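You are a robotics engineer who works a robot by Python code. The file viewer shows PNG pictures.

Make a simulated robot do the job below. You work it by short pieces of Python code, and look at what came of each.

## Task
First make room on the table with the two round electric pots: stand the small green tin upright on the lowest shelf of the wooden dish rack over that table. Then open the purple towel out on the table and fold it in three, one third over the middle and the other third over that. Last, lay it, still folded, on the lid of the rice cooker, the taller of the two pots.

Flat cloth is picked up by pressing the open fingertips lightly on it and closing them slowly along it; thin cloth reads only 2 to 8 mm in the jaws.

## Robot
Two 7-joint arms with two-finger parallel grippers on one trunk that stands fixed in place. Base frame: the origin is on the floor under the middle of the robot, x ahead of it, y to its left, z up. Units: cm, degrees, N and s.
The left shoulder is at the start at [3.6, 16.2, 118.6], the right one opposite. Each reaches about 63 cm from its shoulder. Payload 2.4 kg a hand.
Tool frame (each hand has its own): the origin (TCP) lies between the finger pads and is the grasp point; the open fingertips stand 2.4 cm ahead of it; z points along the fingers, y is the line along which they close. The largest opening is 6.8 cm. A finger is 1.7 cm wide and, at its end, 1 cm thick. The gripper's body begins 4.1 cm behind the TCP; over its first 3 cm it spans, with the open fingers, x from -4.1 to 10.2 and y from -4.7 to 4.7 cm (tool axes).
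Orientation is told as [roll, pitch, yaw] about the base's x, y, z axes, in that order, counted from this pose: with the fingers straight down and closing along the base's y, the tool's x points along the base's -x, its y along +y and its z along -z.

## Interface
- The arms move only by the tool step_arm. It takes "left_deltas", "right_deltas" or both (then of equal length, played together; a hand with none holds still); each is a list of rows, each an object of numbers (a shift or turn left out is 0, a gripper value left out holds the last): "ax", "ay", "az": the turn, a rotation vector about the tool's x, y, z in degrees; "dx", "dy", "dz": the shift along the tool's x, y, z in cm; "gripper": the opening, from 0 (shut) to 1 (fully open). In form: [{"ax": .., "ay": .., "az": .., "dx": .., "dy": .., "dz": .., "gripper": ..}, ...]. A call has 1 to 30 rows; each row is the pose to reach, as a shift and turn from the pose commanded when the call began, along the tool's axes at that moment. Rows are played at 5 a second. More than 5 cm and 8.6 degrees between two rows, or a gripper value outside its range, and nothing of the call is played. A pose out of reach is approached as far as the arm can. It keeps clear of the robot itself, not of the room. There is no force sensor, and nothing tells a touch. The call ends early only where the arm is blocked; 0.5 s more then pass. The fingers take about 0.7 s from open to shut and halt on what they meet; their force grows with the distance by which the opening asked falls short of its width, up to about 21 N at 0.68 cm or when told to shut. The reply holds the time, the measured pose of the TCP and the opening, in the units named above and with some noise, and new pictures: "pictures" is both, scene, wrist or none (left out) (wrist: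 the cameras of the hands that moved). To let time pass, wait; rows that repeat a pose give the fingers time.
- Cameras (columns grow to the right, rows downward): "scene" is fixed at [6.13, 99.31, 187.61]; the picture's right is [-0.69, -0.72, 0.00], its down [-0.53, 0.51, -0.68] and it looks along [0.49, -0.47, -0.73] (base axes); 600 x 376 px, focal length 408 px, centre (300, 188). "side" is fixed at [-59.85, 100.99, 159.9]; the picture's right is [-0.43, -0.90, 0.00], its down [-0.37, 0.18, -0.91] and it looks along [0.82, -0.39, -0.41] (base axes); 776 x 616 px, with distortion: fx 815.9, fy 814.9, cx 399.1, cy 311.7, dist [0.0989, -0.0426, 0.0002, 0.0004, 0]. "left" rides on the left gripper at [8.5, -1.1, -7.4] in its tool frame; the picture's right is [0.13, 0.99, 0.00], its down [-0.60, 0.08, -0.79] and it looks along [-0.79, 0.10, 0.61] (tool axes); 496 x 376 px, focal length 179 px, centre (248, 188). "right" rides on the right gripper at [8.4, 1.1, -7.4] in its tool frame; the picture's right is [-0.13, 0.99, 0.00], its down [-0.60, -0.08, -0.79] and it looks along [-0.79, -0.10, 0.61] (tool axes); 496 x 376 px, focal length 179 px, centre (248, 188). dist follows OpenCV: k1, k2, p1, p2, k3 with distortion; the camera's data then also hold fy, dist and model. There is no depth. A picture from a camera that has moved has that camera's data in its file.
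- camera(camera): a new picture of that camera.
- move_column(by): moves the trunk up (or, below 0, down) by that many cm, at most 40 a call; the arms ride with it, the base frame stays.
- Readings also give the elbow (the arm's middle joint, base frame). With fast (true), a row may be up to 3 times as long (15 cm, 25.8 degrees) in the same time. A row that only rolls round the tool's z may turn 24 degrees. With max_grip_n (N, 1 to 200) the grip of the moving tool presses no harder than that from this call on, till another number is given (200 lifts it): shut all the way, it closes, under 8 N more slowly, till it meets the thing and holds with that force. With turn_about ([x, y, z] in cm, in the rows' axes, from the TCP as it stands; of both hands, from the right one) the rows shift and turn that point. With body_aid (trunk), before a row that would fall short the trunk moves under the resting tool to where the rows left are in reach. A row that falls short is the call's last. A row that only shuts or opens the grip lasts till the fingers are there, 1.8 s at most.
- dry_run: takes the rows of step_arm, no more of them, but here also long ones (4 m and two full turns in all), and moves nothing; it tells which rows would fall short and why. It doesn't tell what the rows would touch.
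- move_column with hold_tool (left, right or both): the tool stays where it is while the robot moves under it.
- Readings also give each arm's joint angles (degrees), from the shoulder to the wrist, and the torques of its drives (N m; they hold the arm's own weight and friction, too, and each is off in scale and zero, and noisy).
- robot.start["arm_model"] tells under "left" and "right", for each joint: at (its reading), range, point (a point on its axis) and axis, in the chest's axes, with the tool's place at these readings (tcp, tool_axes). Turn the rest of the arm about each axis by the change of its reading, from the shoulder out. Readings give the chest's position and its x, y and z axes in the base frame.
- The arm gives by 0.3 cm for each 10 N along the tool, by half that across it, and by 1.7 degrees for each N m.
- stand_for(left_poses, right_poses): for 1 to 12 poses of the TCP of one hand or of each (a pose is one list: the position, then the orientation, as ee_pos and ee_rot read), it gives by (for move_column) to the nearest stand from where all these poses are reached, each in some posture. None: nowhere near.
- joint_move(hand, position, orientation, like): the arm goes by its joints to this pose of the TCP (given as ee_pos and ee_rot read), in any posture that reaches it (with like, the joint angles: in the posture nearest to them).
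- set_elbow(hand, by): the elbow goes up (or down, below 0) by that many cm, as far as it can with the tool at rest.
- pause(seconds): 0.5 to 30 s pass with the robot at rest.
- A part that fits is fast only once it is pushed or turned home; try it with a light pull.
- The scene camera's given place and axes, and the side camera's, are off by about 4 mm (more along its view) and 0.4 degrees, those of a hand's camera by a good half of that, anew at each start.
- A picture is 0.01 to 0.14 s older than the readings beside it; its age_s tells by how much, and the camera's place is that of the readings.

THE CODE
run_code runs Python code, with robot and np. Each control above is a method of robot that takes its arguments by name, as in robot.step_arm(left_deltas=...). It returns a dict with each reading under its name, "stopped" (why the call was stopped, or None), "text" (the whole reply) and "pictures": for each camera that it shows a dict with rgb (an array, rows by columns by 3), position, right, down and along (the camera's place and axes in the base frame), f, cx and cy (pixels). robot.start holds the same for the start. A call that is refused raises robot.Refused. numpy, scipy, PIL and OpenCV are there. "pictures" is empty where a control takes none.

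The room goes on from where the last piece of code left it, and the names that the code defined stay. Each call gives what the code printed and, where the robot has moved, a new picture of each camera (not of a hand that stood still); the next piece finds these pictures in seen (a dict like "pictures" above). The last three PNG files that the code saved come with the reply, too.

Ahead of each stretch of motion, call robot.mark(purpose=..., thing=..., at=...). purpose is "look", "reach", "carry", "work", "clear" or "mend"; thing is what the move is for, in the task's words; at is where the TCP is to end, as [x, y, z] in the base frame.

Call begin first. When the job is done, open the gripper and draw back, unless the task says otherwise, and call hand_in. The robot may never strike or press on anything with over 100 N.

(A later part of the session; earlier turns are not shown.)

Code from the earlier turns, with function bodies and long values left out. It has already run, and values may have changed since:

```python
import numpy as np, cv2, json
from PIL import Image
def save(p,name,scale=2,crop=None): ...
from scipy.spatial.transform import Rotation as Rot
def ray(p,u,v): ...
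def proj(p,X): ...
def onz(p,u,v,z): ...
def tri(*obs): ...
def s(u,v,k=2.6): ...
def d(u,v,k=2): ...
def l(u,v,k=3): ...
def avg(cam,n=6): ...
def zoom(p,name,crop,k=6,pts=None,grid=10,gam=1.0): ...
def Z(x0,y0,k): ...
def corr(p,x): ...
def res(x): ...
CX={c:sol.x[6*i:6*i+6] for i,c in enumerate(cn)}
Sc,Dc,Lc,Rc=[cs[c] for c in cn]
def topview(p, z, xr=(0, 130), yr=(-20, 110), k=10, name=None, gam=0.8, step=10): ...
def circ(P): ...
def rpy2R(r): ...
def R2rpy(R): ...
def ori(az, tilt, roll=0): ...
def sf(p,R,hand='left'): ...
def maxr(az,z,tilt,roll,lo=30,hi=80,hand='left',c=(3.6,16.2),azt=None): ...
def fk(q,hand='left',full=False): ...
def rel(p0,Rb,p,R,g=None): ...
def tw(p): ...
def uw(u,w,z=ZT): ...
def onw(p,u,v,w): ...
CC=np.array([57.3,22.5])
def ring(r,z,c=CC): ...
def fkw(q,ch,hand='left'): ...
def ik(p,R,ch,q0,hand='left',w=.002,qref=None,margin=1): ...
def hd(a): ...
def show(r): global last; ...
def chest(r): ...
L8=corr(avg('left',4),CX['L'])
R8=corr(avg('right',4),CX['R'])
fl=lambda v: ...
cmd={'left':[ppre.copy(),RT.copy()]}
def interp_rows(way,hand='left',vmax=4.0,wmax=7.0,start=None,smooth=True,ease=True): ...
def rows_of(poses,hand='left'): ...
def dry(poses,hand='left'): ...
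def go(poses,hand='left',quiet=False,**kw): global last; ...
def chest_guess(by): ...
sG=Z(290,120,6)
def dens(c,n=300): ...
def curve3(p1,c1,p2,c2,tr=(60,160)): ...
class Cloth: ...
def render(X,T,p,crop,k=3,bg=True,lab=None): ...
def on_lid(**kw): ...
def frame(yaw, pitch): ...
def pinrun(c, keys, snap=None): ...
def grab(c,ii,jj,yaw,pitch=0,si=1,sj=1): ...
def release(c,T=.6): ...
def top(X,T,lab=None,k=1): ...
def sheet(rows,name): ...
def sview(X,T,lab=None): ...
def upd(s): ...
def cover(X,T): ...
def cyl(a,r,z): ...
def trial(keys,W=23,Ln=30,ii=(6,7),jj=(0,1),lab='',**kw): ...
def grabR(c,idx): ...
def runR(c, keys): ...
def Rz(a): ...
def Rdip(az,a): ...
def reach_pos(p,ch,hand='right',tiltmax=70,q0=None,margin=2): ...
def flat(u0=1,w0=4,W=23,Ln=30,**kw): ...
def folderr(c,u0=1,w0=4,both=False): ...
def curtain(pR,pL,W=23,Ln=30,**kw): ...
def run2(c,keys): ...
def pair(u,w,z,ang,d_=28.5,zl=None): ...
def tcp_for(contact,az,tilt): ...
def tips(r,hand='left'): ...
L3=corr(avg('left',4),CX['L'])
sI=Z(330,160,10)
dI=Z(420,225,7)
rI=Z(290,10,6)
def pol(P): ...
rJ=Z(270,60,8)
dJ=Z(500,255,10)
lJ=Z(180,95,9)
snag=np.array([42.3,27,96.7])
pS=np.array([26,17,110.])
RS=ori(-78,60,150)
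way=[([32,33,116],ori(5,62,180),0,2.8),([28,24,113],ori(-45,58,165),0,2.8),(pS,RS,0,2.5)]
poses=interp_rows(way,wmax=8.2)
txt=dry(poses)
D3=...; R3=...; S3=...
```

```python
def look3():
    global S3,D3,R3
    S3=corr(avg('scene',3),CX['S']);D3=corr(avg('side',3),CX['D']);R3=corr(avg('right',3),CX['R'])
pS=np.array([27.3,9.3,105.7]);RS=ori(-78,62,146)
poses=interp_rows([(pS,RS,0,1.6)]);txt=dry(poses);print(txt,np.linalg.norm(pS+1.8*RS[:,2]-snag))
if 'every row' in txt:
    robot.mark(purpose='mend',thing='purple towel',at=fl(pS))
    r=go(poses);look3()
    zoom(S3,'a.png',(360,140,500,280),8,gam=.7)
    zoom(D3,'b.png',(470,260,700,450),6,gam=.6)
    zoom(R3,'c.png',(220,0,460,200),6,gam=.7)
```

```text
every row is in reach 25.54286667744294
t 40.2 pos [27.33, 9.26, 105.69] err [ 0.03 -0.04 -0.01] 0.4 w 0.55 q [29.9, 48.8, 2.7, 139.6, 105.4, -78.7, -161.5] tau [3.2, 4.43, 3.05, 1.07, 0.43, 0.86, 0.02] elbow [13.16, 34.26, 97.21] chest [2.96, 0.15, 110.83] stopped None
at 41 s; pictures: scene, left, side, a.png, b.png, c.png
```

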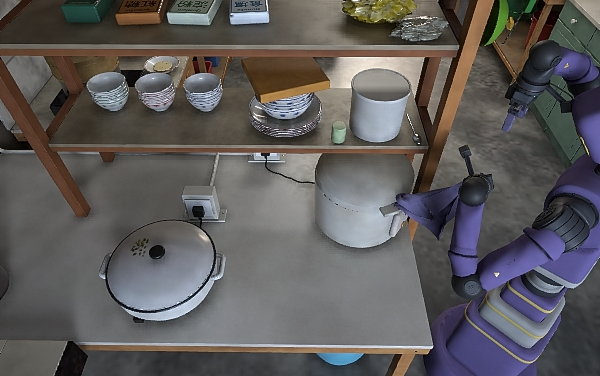

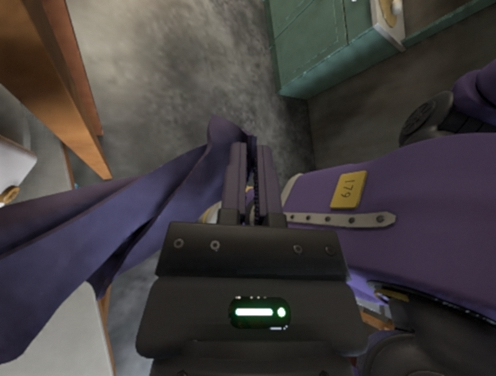

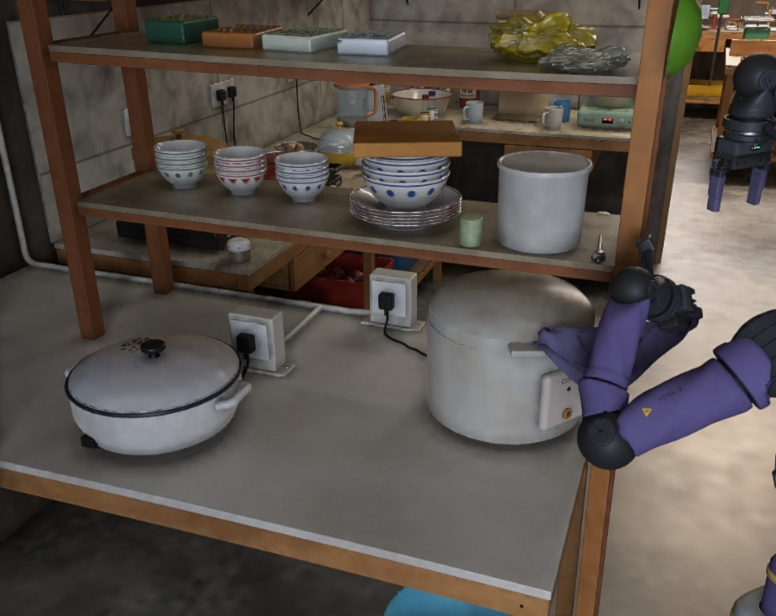

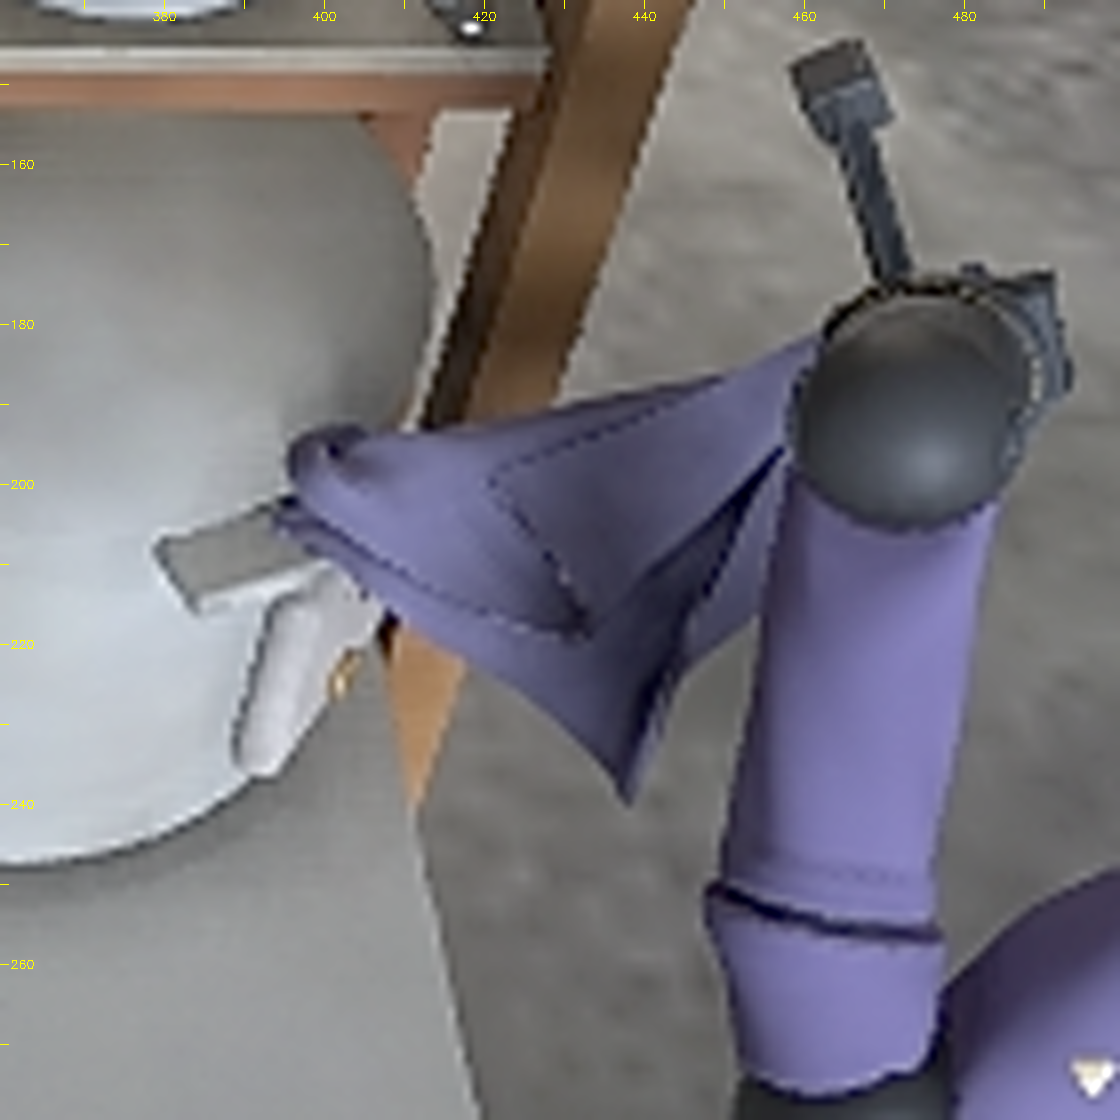

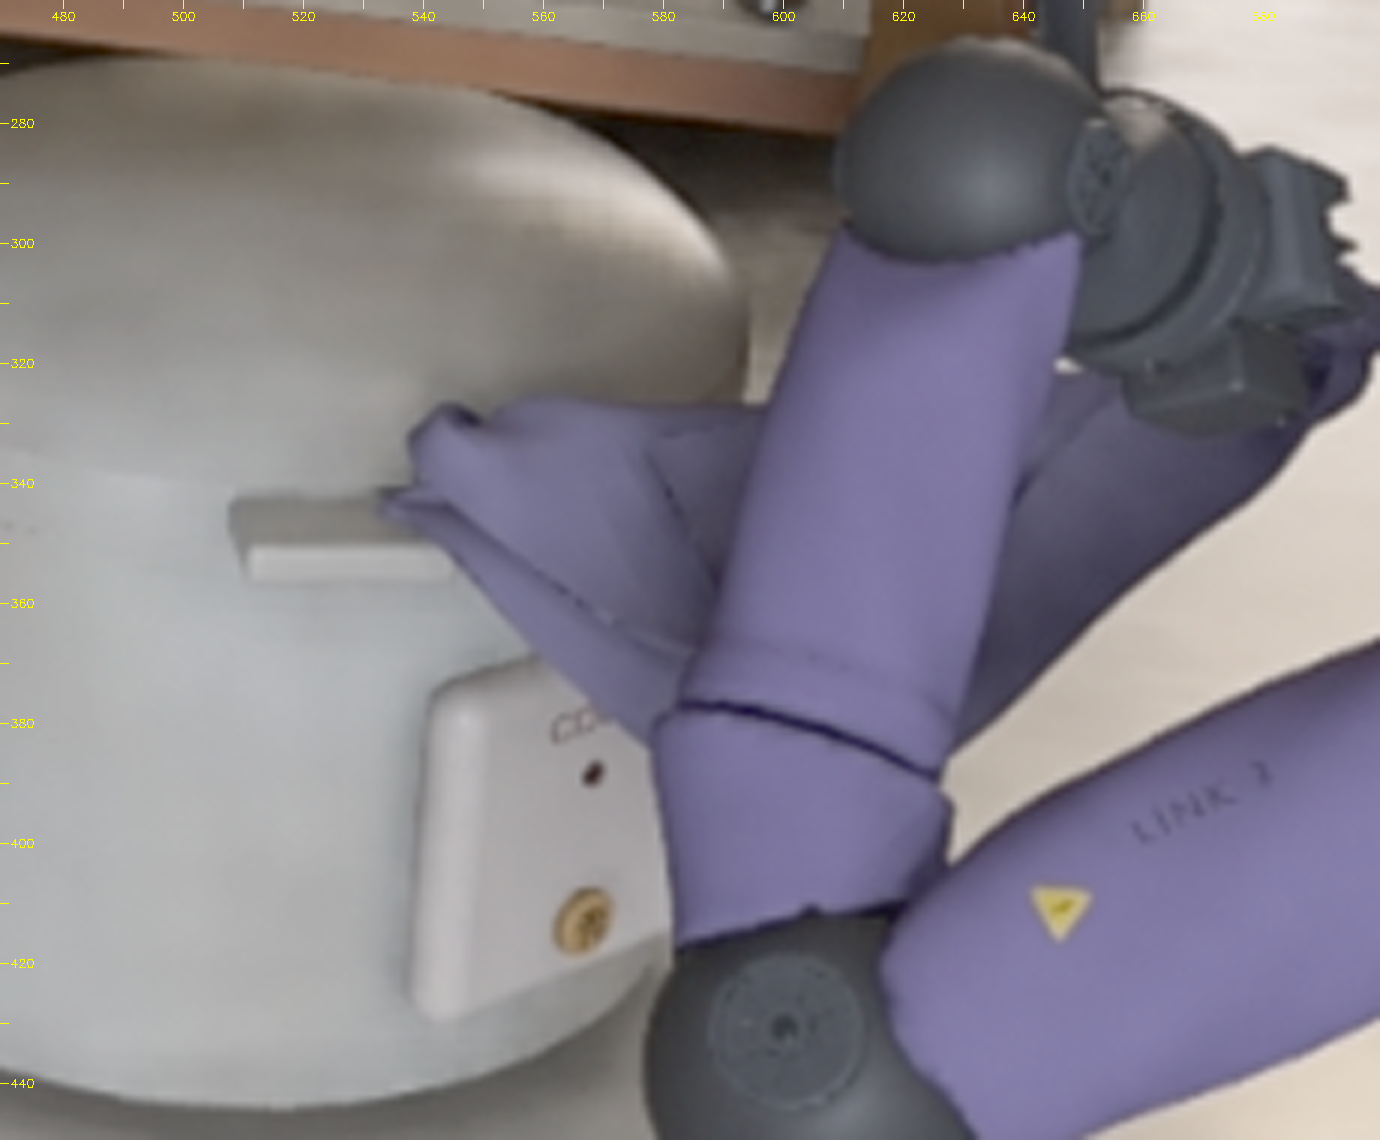

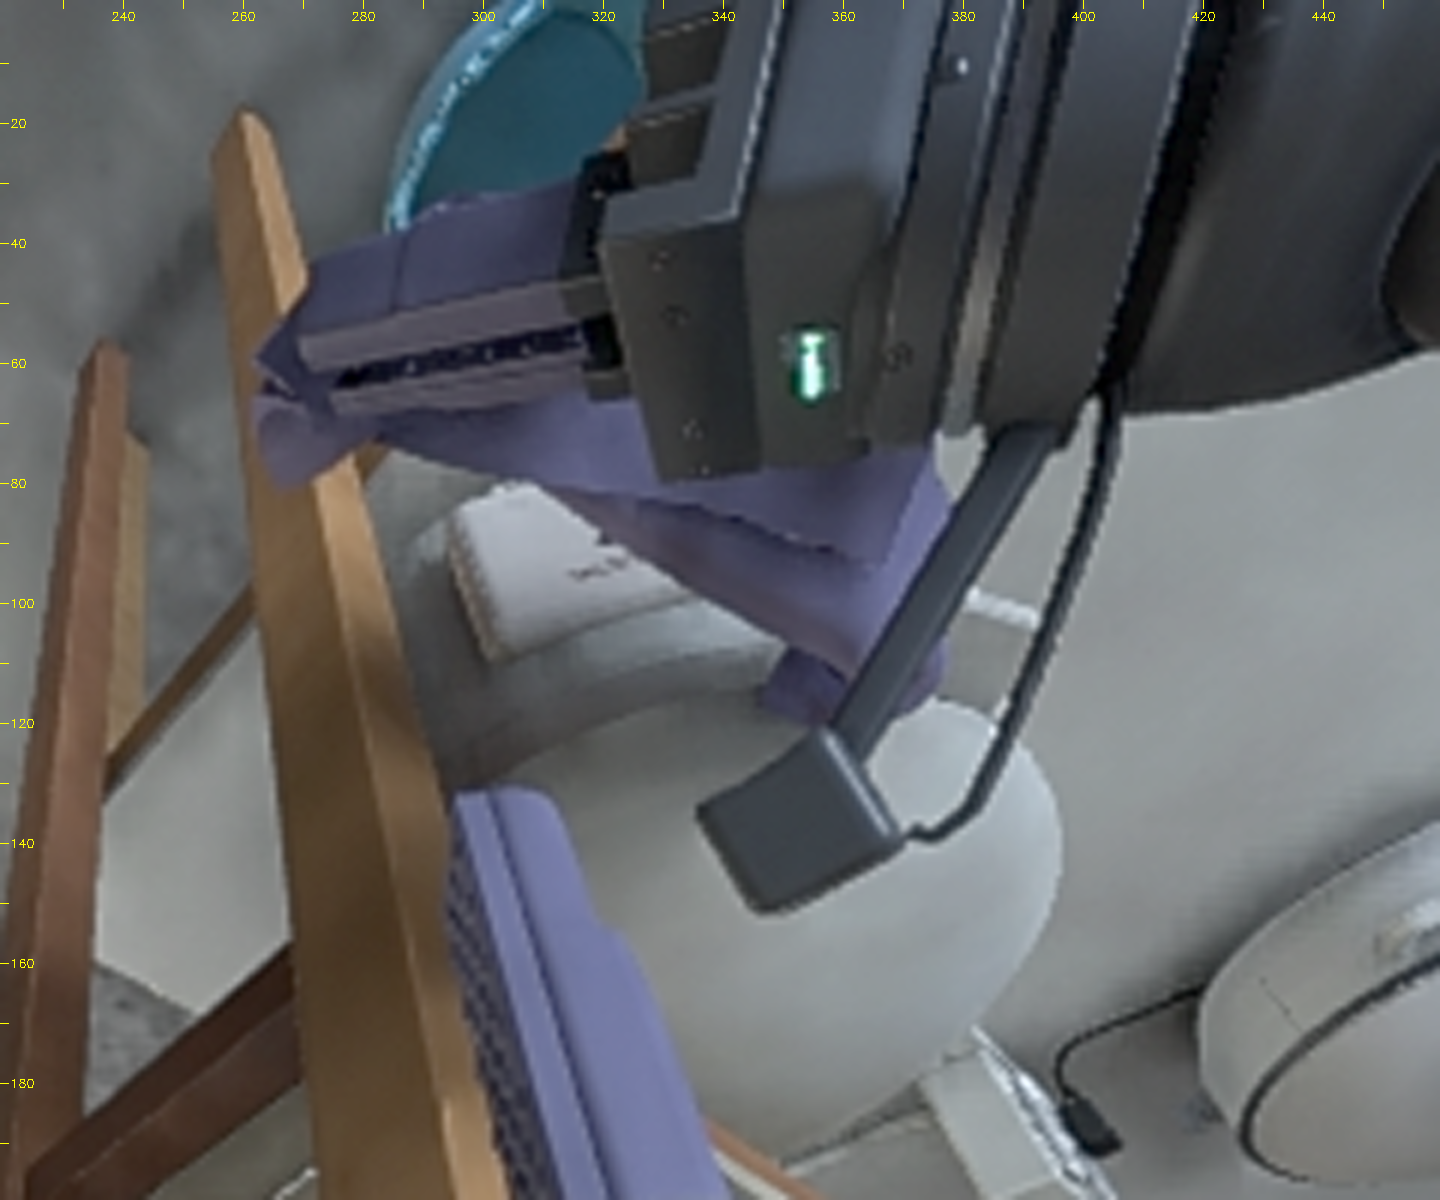

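```python
sK=Z(360,140,8);dK=Z(470,260,6)
for nm,ob in dict(tabL=[(S3,*sK(199,606)),(D3,*dK(250,547))],hook=[(S3,*sK(275,515)),(D3,*dK(380,505))],A=[(S3,*sK(628,806))]).items():
    if len(ob)>1: X,e=tri(*ob);print(nm,X,e,pol(X))
hook=tri((S3,*sK(275,515)),(D3,*dK(380,505)))[0]
def polar_pt(az,el,d_): return hook+d_*np.array([np.cos(np.radians(el))*np.cos(np.radians(az)),np.cos(np.radians(el))*np.sin(np.radians(az)),np.sin(np.radians(el))])
tip=cmd['left'][0]+1.8*RS[:,2];v=tip-hook;print('now',np.linalg.norm(v),np.degrees(np.arctan2(v[1],v[0]))%360,np.degrees(np.arcsin(v[2]/np.linalg.norm(v))))
RS2=ori(-70,58,150)
way=[(polar_pt(231,0,22.8)-1.8*RS[:,2],RS,0,2.5),(polar_pt(231,-22,22.8)-1.8*RS2[:,2],RS2,0,2.5),(polar_pt(231,-40,23.2)-1.8*RS2[:,2],RS2,0,2.2)]
poses=interp_rows(way);print(len(poses),[w[0] for w in way],dry(poses+[(polar_pt(231,-40,27)-1.8*RS2[:,2],RS2,0)]))
qq=np.array(last['left_joint angles']);c_=chest(last)
for p,R,g in poses[::3]+poses[-1:]:
    qq,e,a=ik(p,R,c_,qq);pts=fkw(qq,c_)[2];print('  ',p,qq.round(),round(e,1),round(a,1),pts[3],pts[5],'cam',p+R@[8.5,-1.1,-7.4])
```

```text
tabL [41.14 32.45 97.34] [0.09, 0.09] (148.4, 19.0, 97.3)
hook [41.81 27.49 97.41] [0.16, 0.16] (162.1, 16.3, 97.4)
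now 25.42313155287262 234.31598658140294 17.02815686206211
10 [array([27.13, 11.33, 98.26]), array([27.98, 12.5 , 89.82]), array([30.1 , 15.11, 83.45])] left hand would fall short: row 3, 4, 5, 6, 7, 8, 9, 10, 11 (row 3: joint 7 at its end (1 is at the shoulder); short by 1.8 cm and 0.0 degrees; another posture of the arm reaches the last pose; with body_aid the robot looks for a place from which the rows are in reach)
   [ 27.23   9.99 103.35] [  21.   48.    6.  139.  104.  -79. -169.] 0.0 0.0 [11.16 34.01 95.94] [ 24.19  24.32 111.14] cam [ 32.05  14.6  112.5 ]
   [27.2  11.64 96.19] [   7.   40.    9.  140.   90.  -84. -171.] 1.2 7.9 [ 7.52 31.94 92.75] [ 23.13  23.99 106.44] cam [ 31.81  16.19 105.48]
   [28.13 12.68 89.1 ] [ 113.   79. -146.  135.   79.   -5. -171.] 0.9 6.1 [ 10.98  39.35 110.33] [21.85 24.08 98.36] cam [32.1  16.97 98.8 ]
   [30.1  15.11 83.45] [ 100.   69. -146.  111.   20.   21. -115.] 0.0 0.0 [ 14.73  37.93 109.31] [25.28 28.34 92.24] cam [34.08 19.4  93.15]
   [30.1  15.11 83.45] [ 100.   69. -146.  111.   20.   21. -115.] 0.0 0.0 [ 14.73  37.93 109.31] [25.28 28.34 92.25] cam [34.08 19.4  93.15]
at 41 s; pictures: scene, side
```

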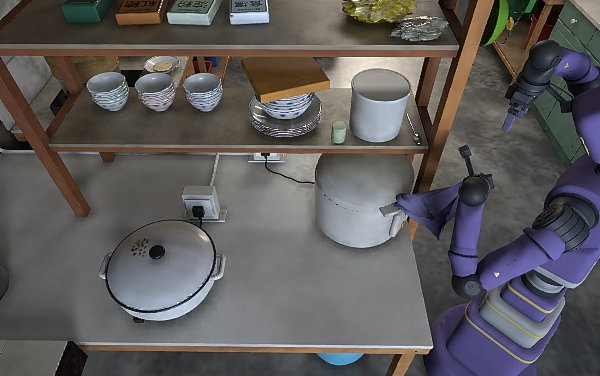

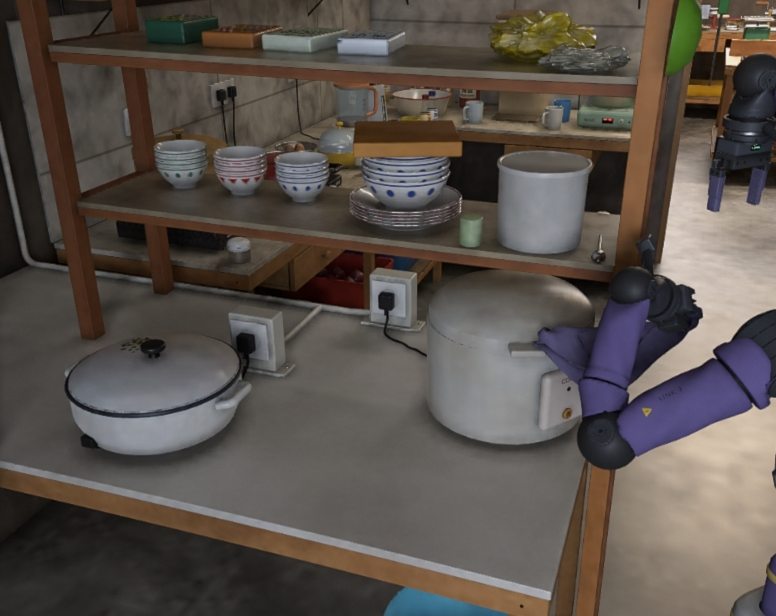

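```python
from scipy.spatial.transform import Slerp
def mixR(Ra,Rb,t): return Slerp([0,1],Rot.from_matrix(np.array([Ra,Rb])))(t).as_matrix()
def arc(Rend,az=231):
    out=[]
    for t_,el,d_ in [(.45,0,24.3),(.8,-21,24.3),(1,-38,24.6)]:
        R=mixR(RS,Rend,t_);out.append((polar_pt(az,el,d_)-1.8*R[:,2],R,0,2.5))
    return out
for az,tilt,rl in [(-70,58,120),(-70,75,140),(-55,60,135),(-45,55,150),(-45,70,150),(-35,45,150),(-60,80,160)]:
    Re=ori(az,tilt,rl);poses=interp_rows(arc(Re));pe=polar_pt(231,-38,28)-1.8*Re[:,2]
    print(az,tilt,rl,len(poses),'cam',poses[-1][0]+Re@[8.5,-1.1,-7.4],'wrist',poses[-1][0]-16.6*Re[:,2],dry(poses+[(pe,Re,0)])[:130])
```

```text
-70 58 120 10 cam [34.97 20.82 89.94] wrist [24.27 27.09 92.02] left hand would fall short: row 8, 9, 10, 11 (row 8: joint 7 at its end (1 is at the shoulder); short by 2.1 cm and 2.0 degrees; a
-70 75 140 10 cam [33.01 21.52 90.25] wrist [23.53 29.13 87.03] left hand would fall short: row 3, 4, 5, 6, 7, 8, 9, 10, 11 (row 3: joint 4, 7 at its end (1 is at the shoulder); short by 1.1 cm 
-55 60 135 10 cam [32.1 20.7 91.4] wrist [20.47 25.48 91.46] left hand would fall short: row 2, 3, 4, 5, 6 (row 2: joint 4 at its end (1 is at the shoulder); short by 1.2 cm and 2.0 degrees; 
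-45 55 150 10 cam [30.72 18.67 93.12] wrist [18.95 23.08 92.82] left hand would fall short: row 2, 3, 4, 5, 6, 7, 8, 9 (row 2: joint 4 at its end (1 is at the shoulder); short by 2.1 cm and 4.0 
-45 70 150 10 cam [28.82 20.57 91.81] wrist [17.38 24.65 88.56] left hand would fall short: row 2, 3, 4, 5, 6, 7, 8, 9, 10, 11 (row 2: joint 4 at its end (1 is at the shoulder); short by 2.3 cm 
-35 45 150 10 cam [31.21 17.66 93.59] wrist [18.95 19.89 95.28] left hand would fall short: row 2, 3, 4, 5, 6, 7, 8, 9, 10, 11 (row 2: joint 4 at its end (1 is at the shoulder); short by 2.4 cm 
-60 80 160 10 cam [29.15 21.1  91.36] wrist [20.55 28.12 85.46] left hand would fall short: row 2, 3, 4, 5, 6, 7, 8, 9, 10, 11 (row 2: joint 4, 7 at its end (1 is at the shoulder); short by 0.6
at 41 s; pictures: scene, side
```

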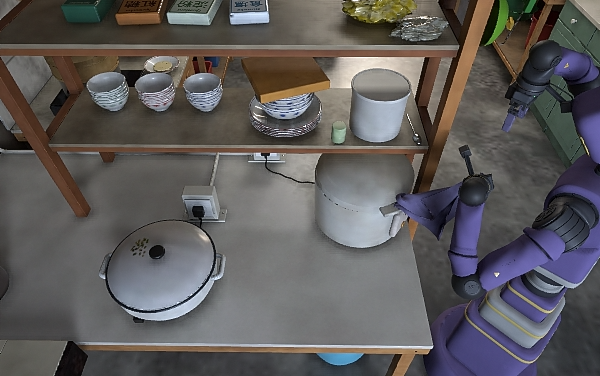

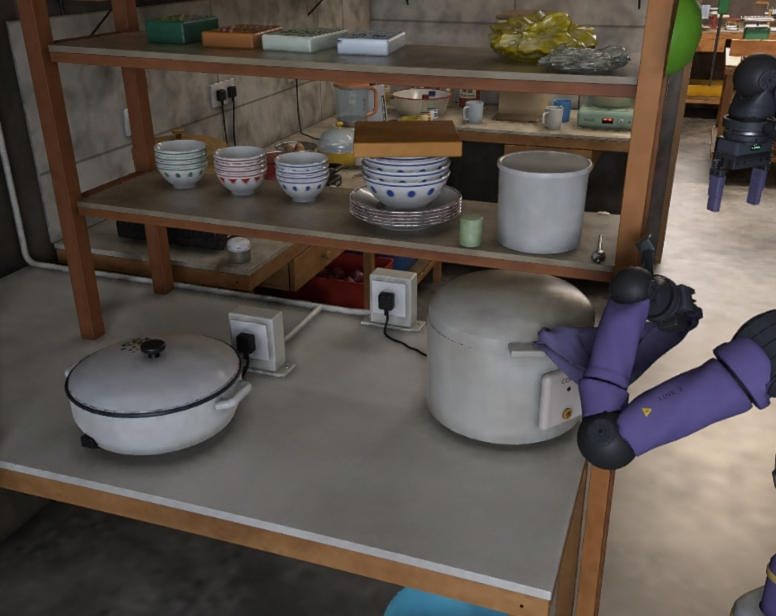

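```python
Re=ori(-55,60,135)
pe0=polar_pt(231,-38,24.6)-1.8*Re[:,2]
way=[([29.8,13.5,98],mixR(RS,Re,.45),0,2.6),([29.8,15,89],Re,0,2.6),(pe0,Re,0,2.)]
poses=interp_rows(way);pe=polar_pt(231,-38,28)-1.8*Re[:,2]
txt=dry(poses+[(pe,Re,0)]);print(pe0,txt)
if 'every row' in txt:
    robot.mark(purpose='mend',thing='purple towel',at=fl(pe0))
    r=go(poses);look3()
    zoom(S3,'a.png',(360,160,500,300),8,gam=.7)
    zoom(D3,'b.png',(470,290,700,500),6,gam=.6)
    zoom(R3,'c.png',(260,0,460,160),7,gam=.7)
```

```text
[28.72 13.7  83.16] left hand would fall short: row 5, 6, 7, 8, 9, 10, 11 (row 5: joint 7 at its end (1 is at the shoulder); short by 2.4 cm and 4.0 degrees; another posture of the arm reaches the last pose; with body_aid the robot looks for a place from which the rows are in reach)
at 41 s; pictures: scene, side
```

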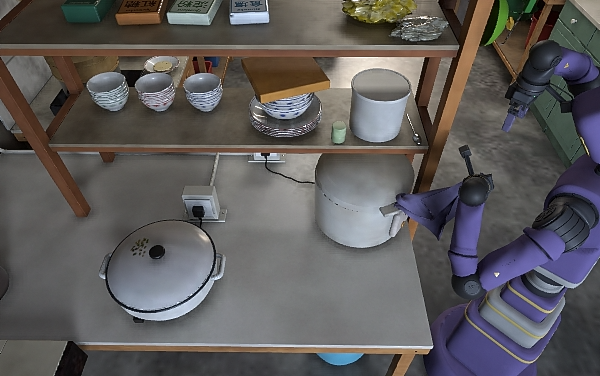

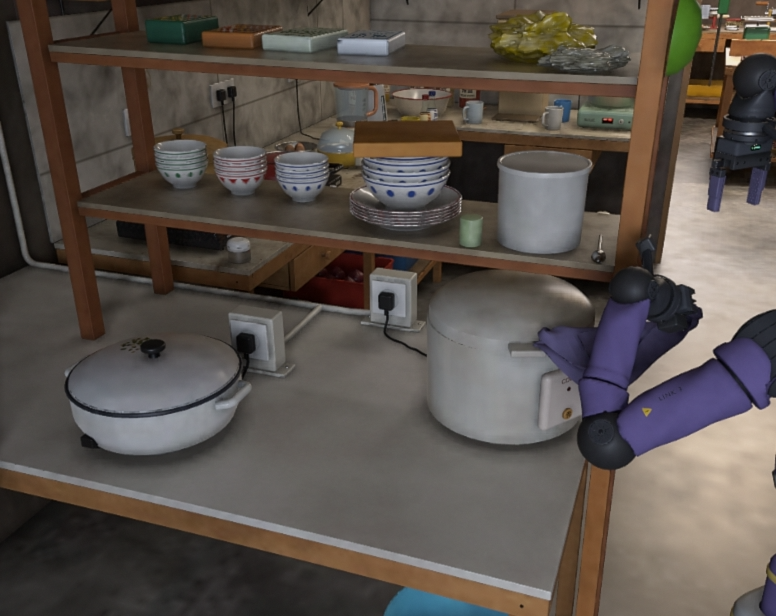

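```python
res_=[]
for az,tilt,rl in [(-55,60,105),(-40,60,120),(-40,60,140),(-30,50,130),(-30,65,150),(-45,45,110),(-20,55,160)]:
    Re=ori(az,tilt,rl);pe0=polar_pt(231,-38,24.6)-1.8*Re[:,2]
    way=[([31,14,99],mixR(RS,Re,.45),0,2.6),([31,15.5,89],mixR(RS,Re,.9),0,2.6),(pe0,Re,0,2.)]
    poses=interp_rows(way);pe=polar_pt(231,-38,28)-1.8*Re[:,2]
    print(az,tilt,rl,len(poses),'camx max',max((p+R@[8.5,-1.1,-7.4])[0] for p,R,g in poses).round(1),poses[-1][0]+Re@[8.5,-1.1,-7.4],dry(poses+[(pe,Re,0)])[:130])
```

```text
-55 60 105 11 camx max 36.0 [32.33 23.36 87.85] every row is in reach
-40 60 120 11 camx max 35.0 [29.86 22.55 89.72] every row is in reach
-40 60 140 11 camx max 34.6 [29.78 20.51 91.89] every row is in reach
-30 50 130 12 camx max 34.7 [29.69 20.71 91.72] every row is in reach
-30 65 150 11 camx max 33.7 [27.48 19.66 92.33] every row is in reach
-45 45 110 12 camx max 35.8 [31.86 22.   90.09] every row is in reach
-20 55 160 11 camx max 33.7 [27.98 17.21 93.78] left hand would fall short: row 5, 6, 7 (row 5: joint 4 at its end (1 is at the shoulder); short by 0.9 cm and 2.0 degrees; anothe
at 41 s; pictures: scene, side
```

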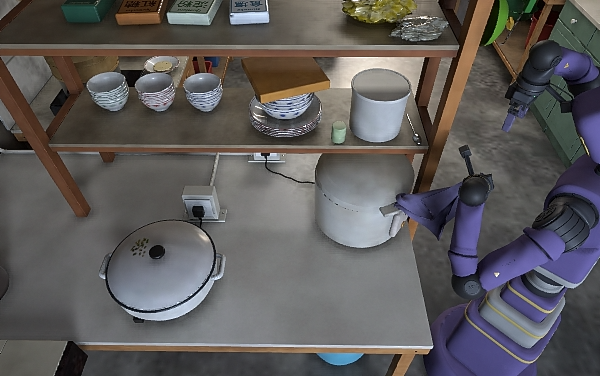

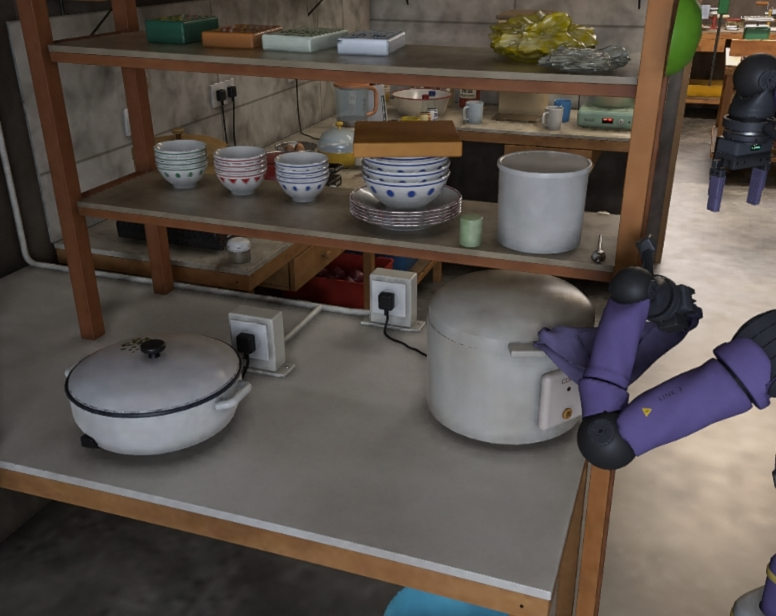

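```python
Re=ori(-40,60,140);pe0=polar_pt(231,-38,24.6)-1.8*Re[:,2]
way=[([31,14,99],mixR(RS,Re,.45),0,2.6),([31,15.5,89],mixR(RS,Re,.9),0,2.6),(pe0,Re,0,2.)]
poses=interp_rows(way)
robot.mark(purpose='mend',thing='purple towel',at=fl(pe0))
r=go(poses);look3()
zoom(S3,'a.png',(360,160,500,300),8,gam=.7)
zoom(D3,'b.png',(470,290,700,500),6,gam=.6)
zoom(R3,'c.png',(260,0,460,160),7,gam=.7)
```

```text
t 43.6 pos [28.27, 13.41, 83.11] err [-0.15 -0.02 -0.05] 0.3 w 0.55 q [-26.9, 32.1, 1.2, 131.9, 55.1, -39.3, -172.6] tau [0.24, 2.39, 1.17, 4.59, 0.23, 0.39, 0.11] elbow [-4.06, 28.87, 92.06] chest [2.89, 0.15, 110.7] stopped None
at 45 s; pictures: scene, left, side, a.png, b.png, c.png
```

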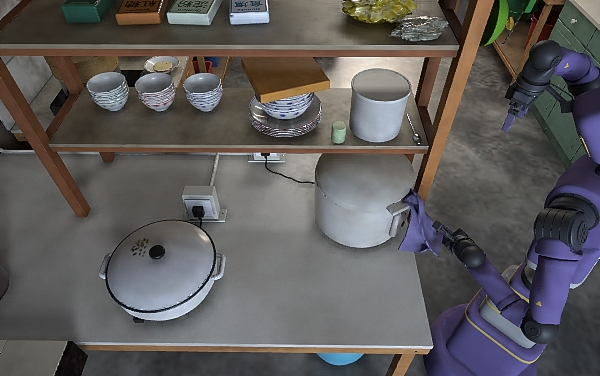

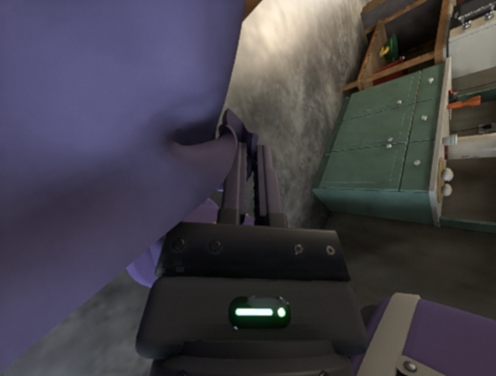

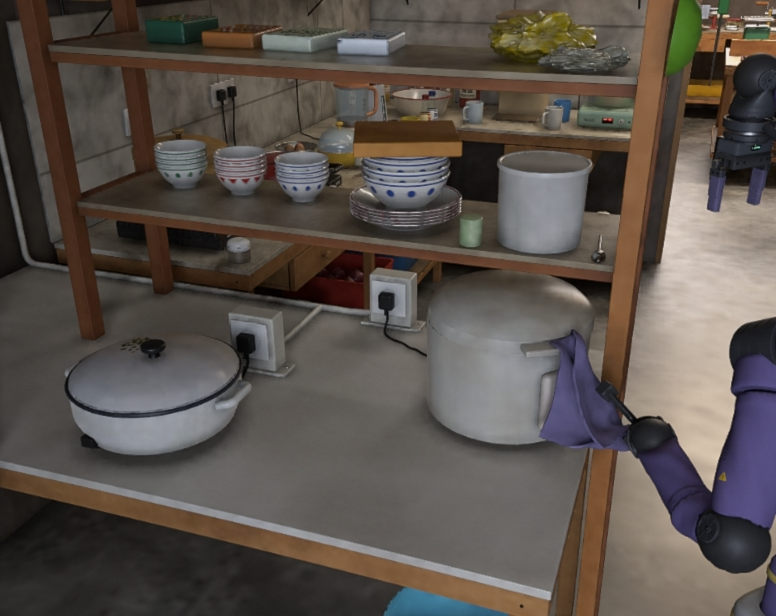

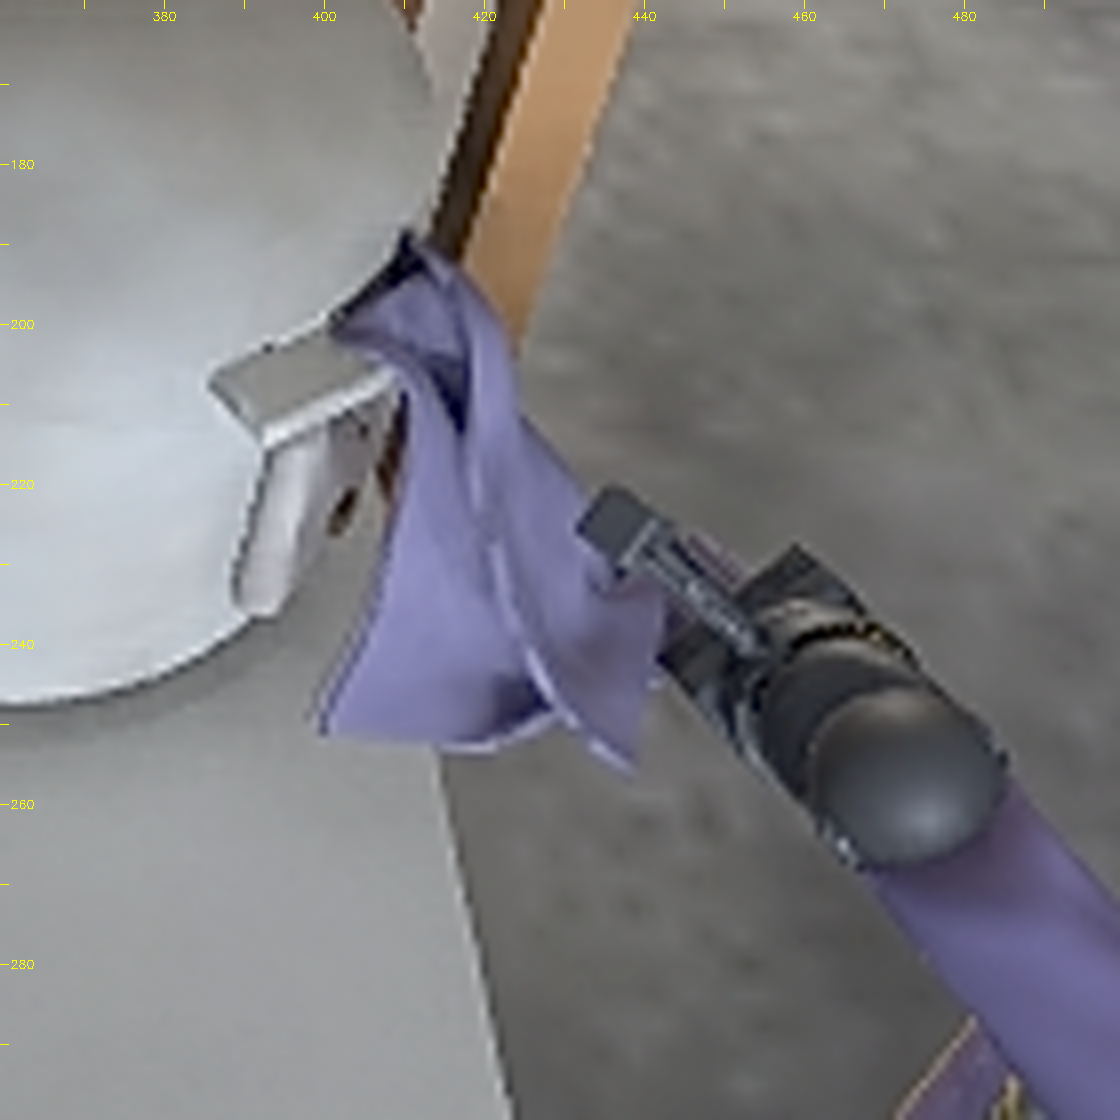

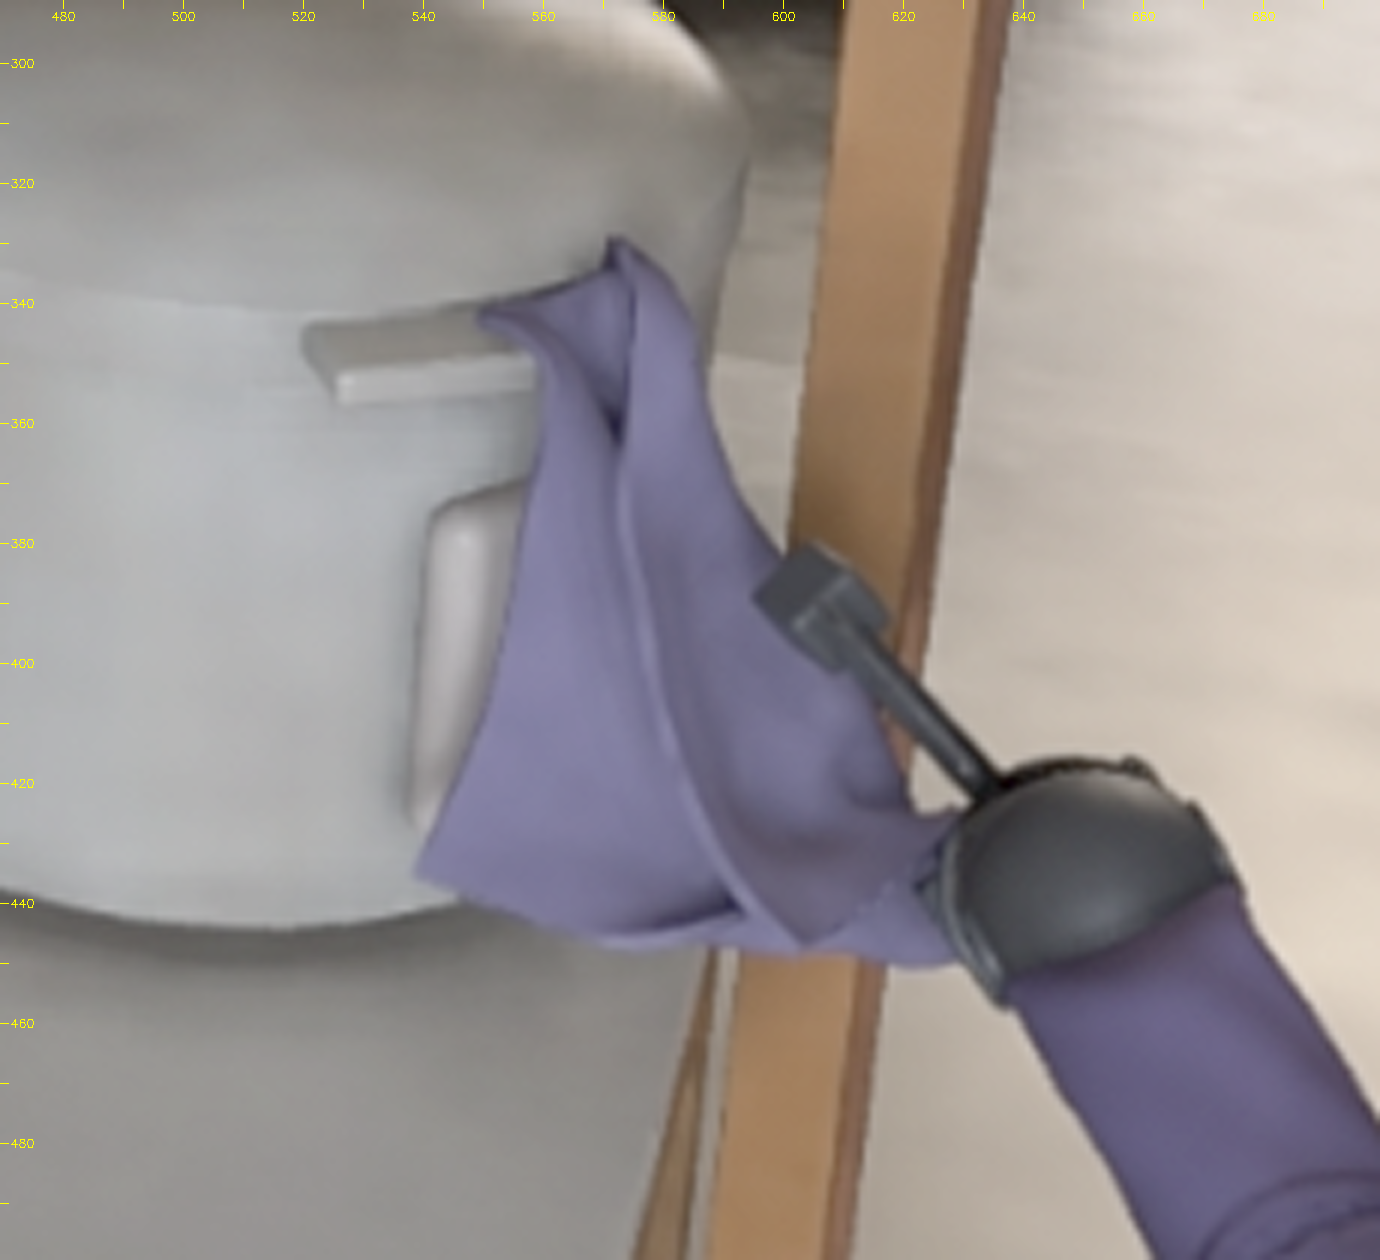

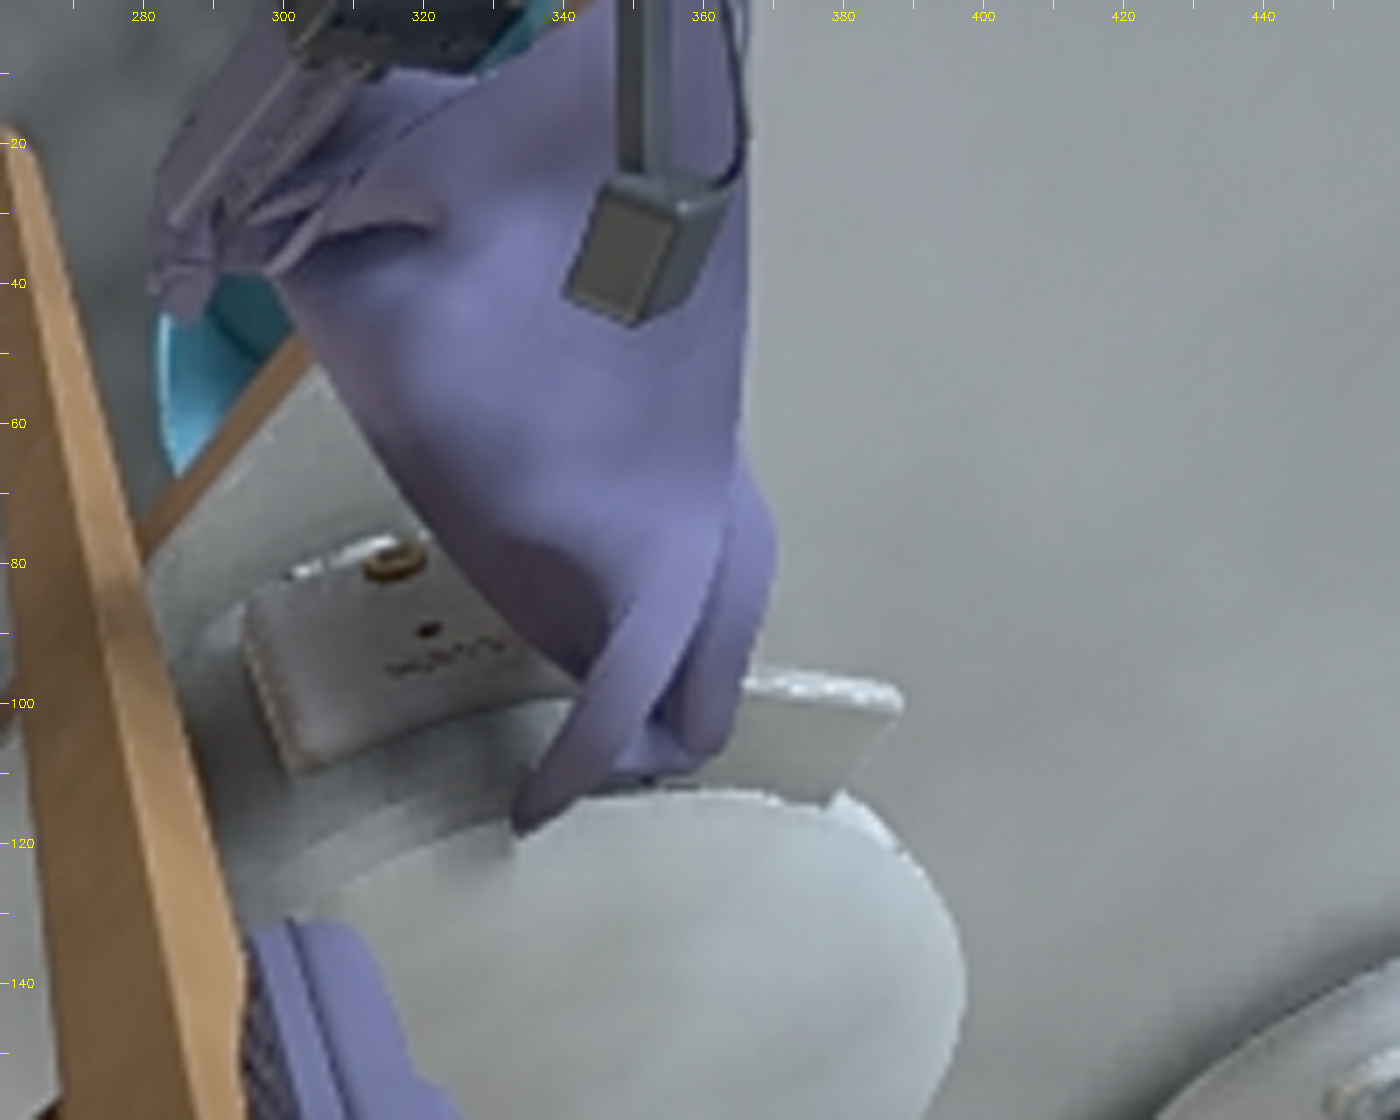

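```python
sM=Z(360,160,8);dM=Z(470,290,6)
X,e=tri((S3,*sM(264,436)),(D3,*dM(342,375)));print('tabL',X,pol(X))
X,e=tri((S3,*sM(335,330)),(D3,*dM(478,315)));print('hook',X,pol(X))
def jac(q,ch,hand='left',off=1.8):
    J=[];T0,A0,_=fkw(q,ch,hand);P0_=T0+off*A0[:,2]
    for i in range(7):
        qq=np.array(q,float);qq[i]+=.01;T,A,_=fkw(qq,ch,hand);J.append((T+off*A[:,2]-P0_)/np.radians(.01)/100)
    return np.array(J)
def tau_now(hand='left',n=6):
    out=[]
    for i in range(n):
        r=robot.pause(seconds=.5) if False else robot.camera(camera='scene')
        if hand+'_joint torques' not in r: return np.array(last[hand+'_joint torques'])
        out.append(r[hand+'_joint torques'])
    return np.mean(out,0)
print(robot.camera(camera='scene').keys())
tau0=tau_now();print(tau0)
dirp=np.array([-.82,-.42,-.38]);dirp/=np.linalg.norm(dirp)
print(dry(interp_rows([(pe0+6*dirp,Re,0,1.)])))
print(jac(last['left_joint angles'],chest(last))@(-dirp))
```

```text
tabL [39.87 30.3  97.2 ] (155.9, 19.1, 97.2)
hook [40.99 24.89 97.48] (171.7, 16.5, 97.5)
dict_keys(['stopped', 'text', 'taken', 'pictures'])
[0.24 2.39 1.17 4.59 0.23 0.39 0.11]
every row is in reach
[ 0.33  0.01  0.32  0.05 -0.05  0.16  0.  ]
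at 46 s; pictures: scene, side
```

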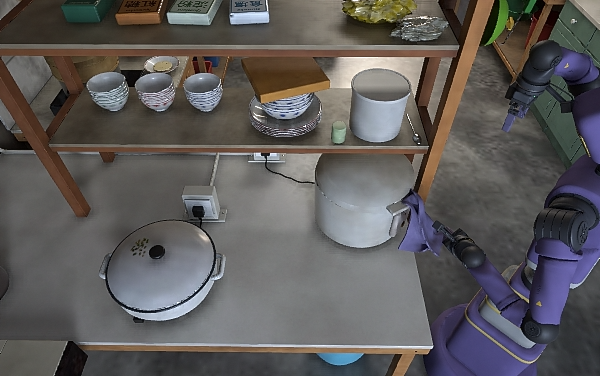

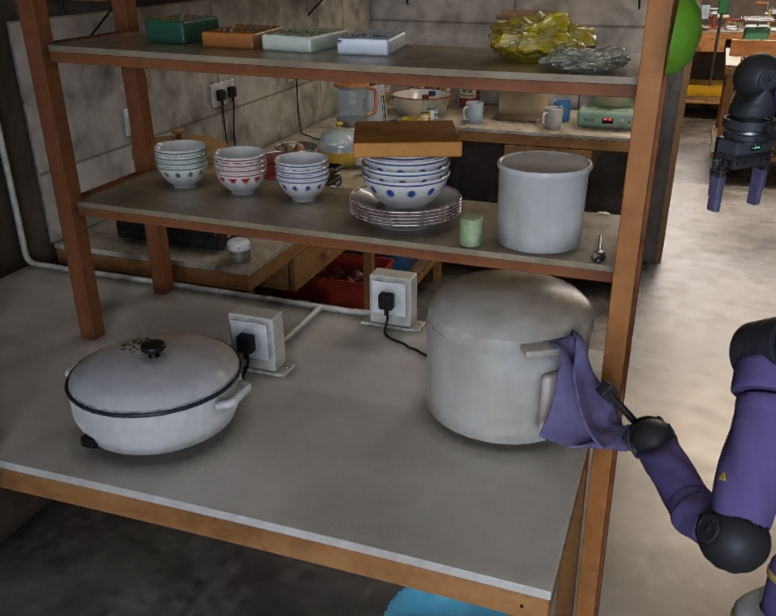

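```python
X,e=tri((Sc,*sG(738,484)),(Dc,*dJ(690,905)));print('tabL orig',X,pol(X))
def step_pull(p):
    robot.mark(purpose='mend',thing='purple towel',at=fl(p))
    r=go(interp_rows([(p,cmd['left'][1],0,.5)]));look3()
    a=zoom(S3,None,(305,150,465,280),5,gam=.7,pts=np.vstack([ring(15.2,97.4)[::2]]))
    b=zoom(D3,None,(415,260,640,470),4,gam=.6,pts=np.vstack([ring(15.2,97.4)[::2]]))
    Image.fromarray(a).save('a.png');Image.fromarray(b).save('b.png')
    zoom(R3,'c.png',(260,0,420,160),6,gam=.7)
step_pull(pe0+2*dirp)
```

```text
tabL orig [38.9  22.38 97.37] (180.4, 18.4, 97.4)
t 47.2 pos [26.68, 12.6, 82.53] err [-0.09  0.02  0.13] 0.2 w 0.55 q [-30.7, 37.5, -3.7, 133.0, 48.9, -30.9, -166.2] tau [-0.42, 3.42, 0.3, 3.57, 0.41, 0.08, 0.09] elbow [-4.63, 30.62, 93.77] chest [2.89, 0.17, 110.72] stopped None
at 48 s; pictures: scene, left, side, a.png, b.png, c.png
```

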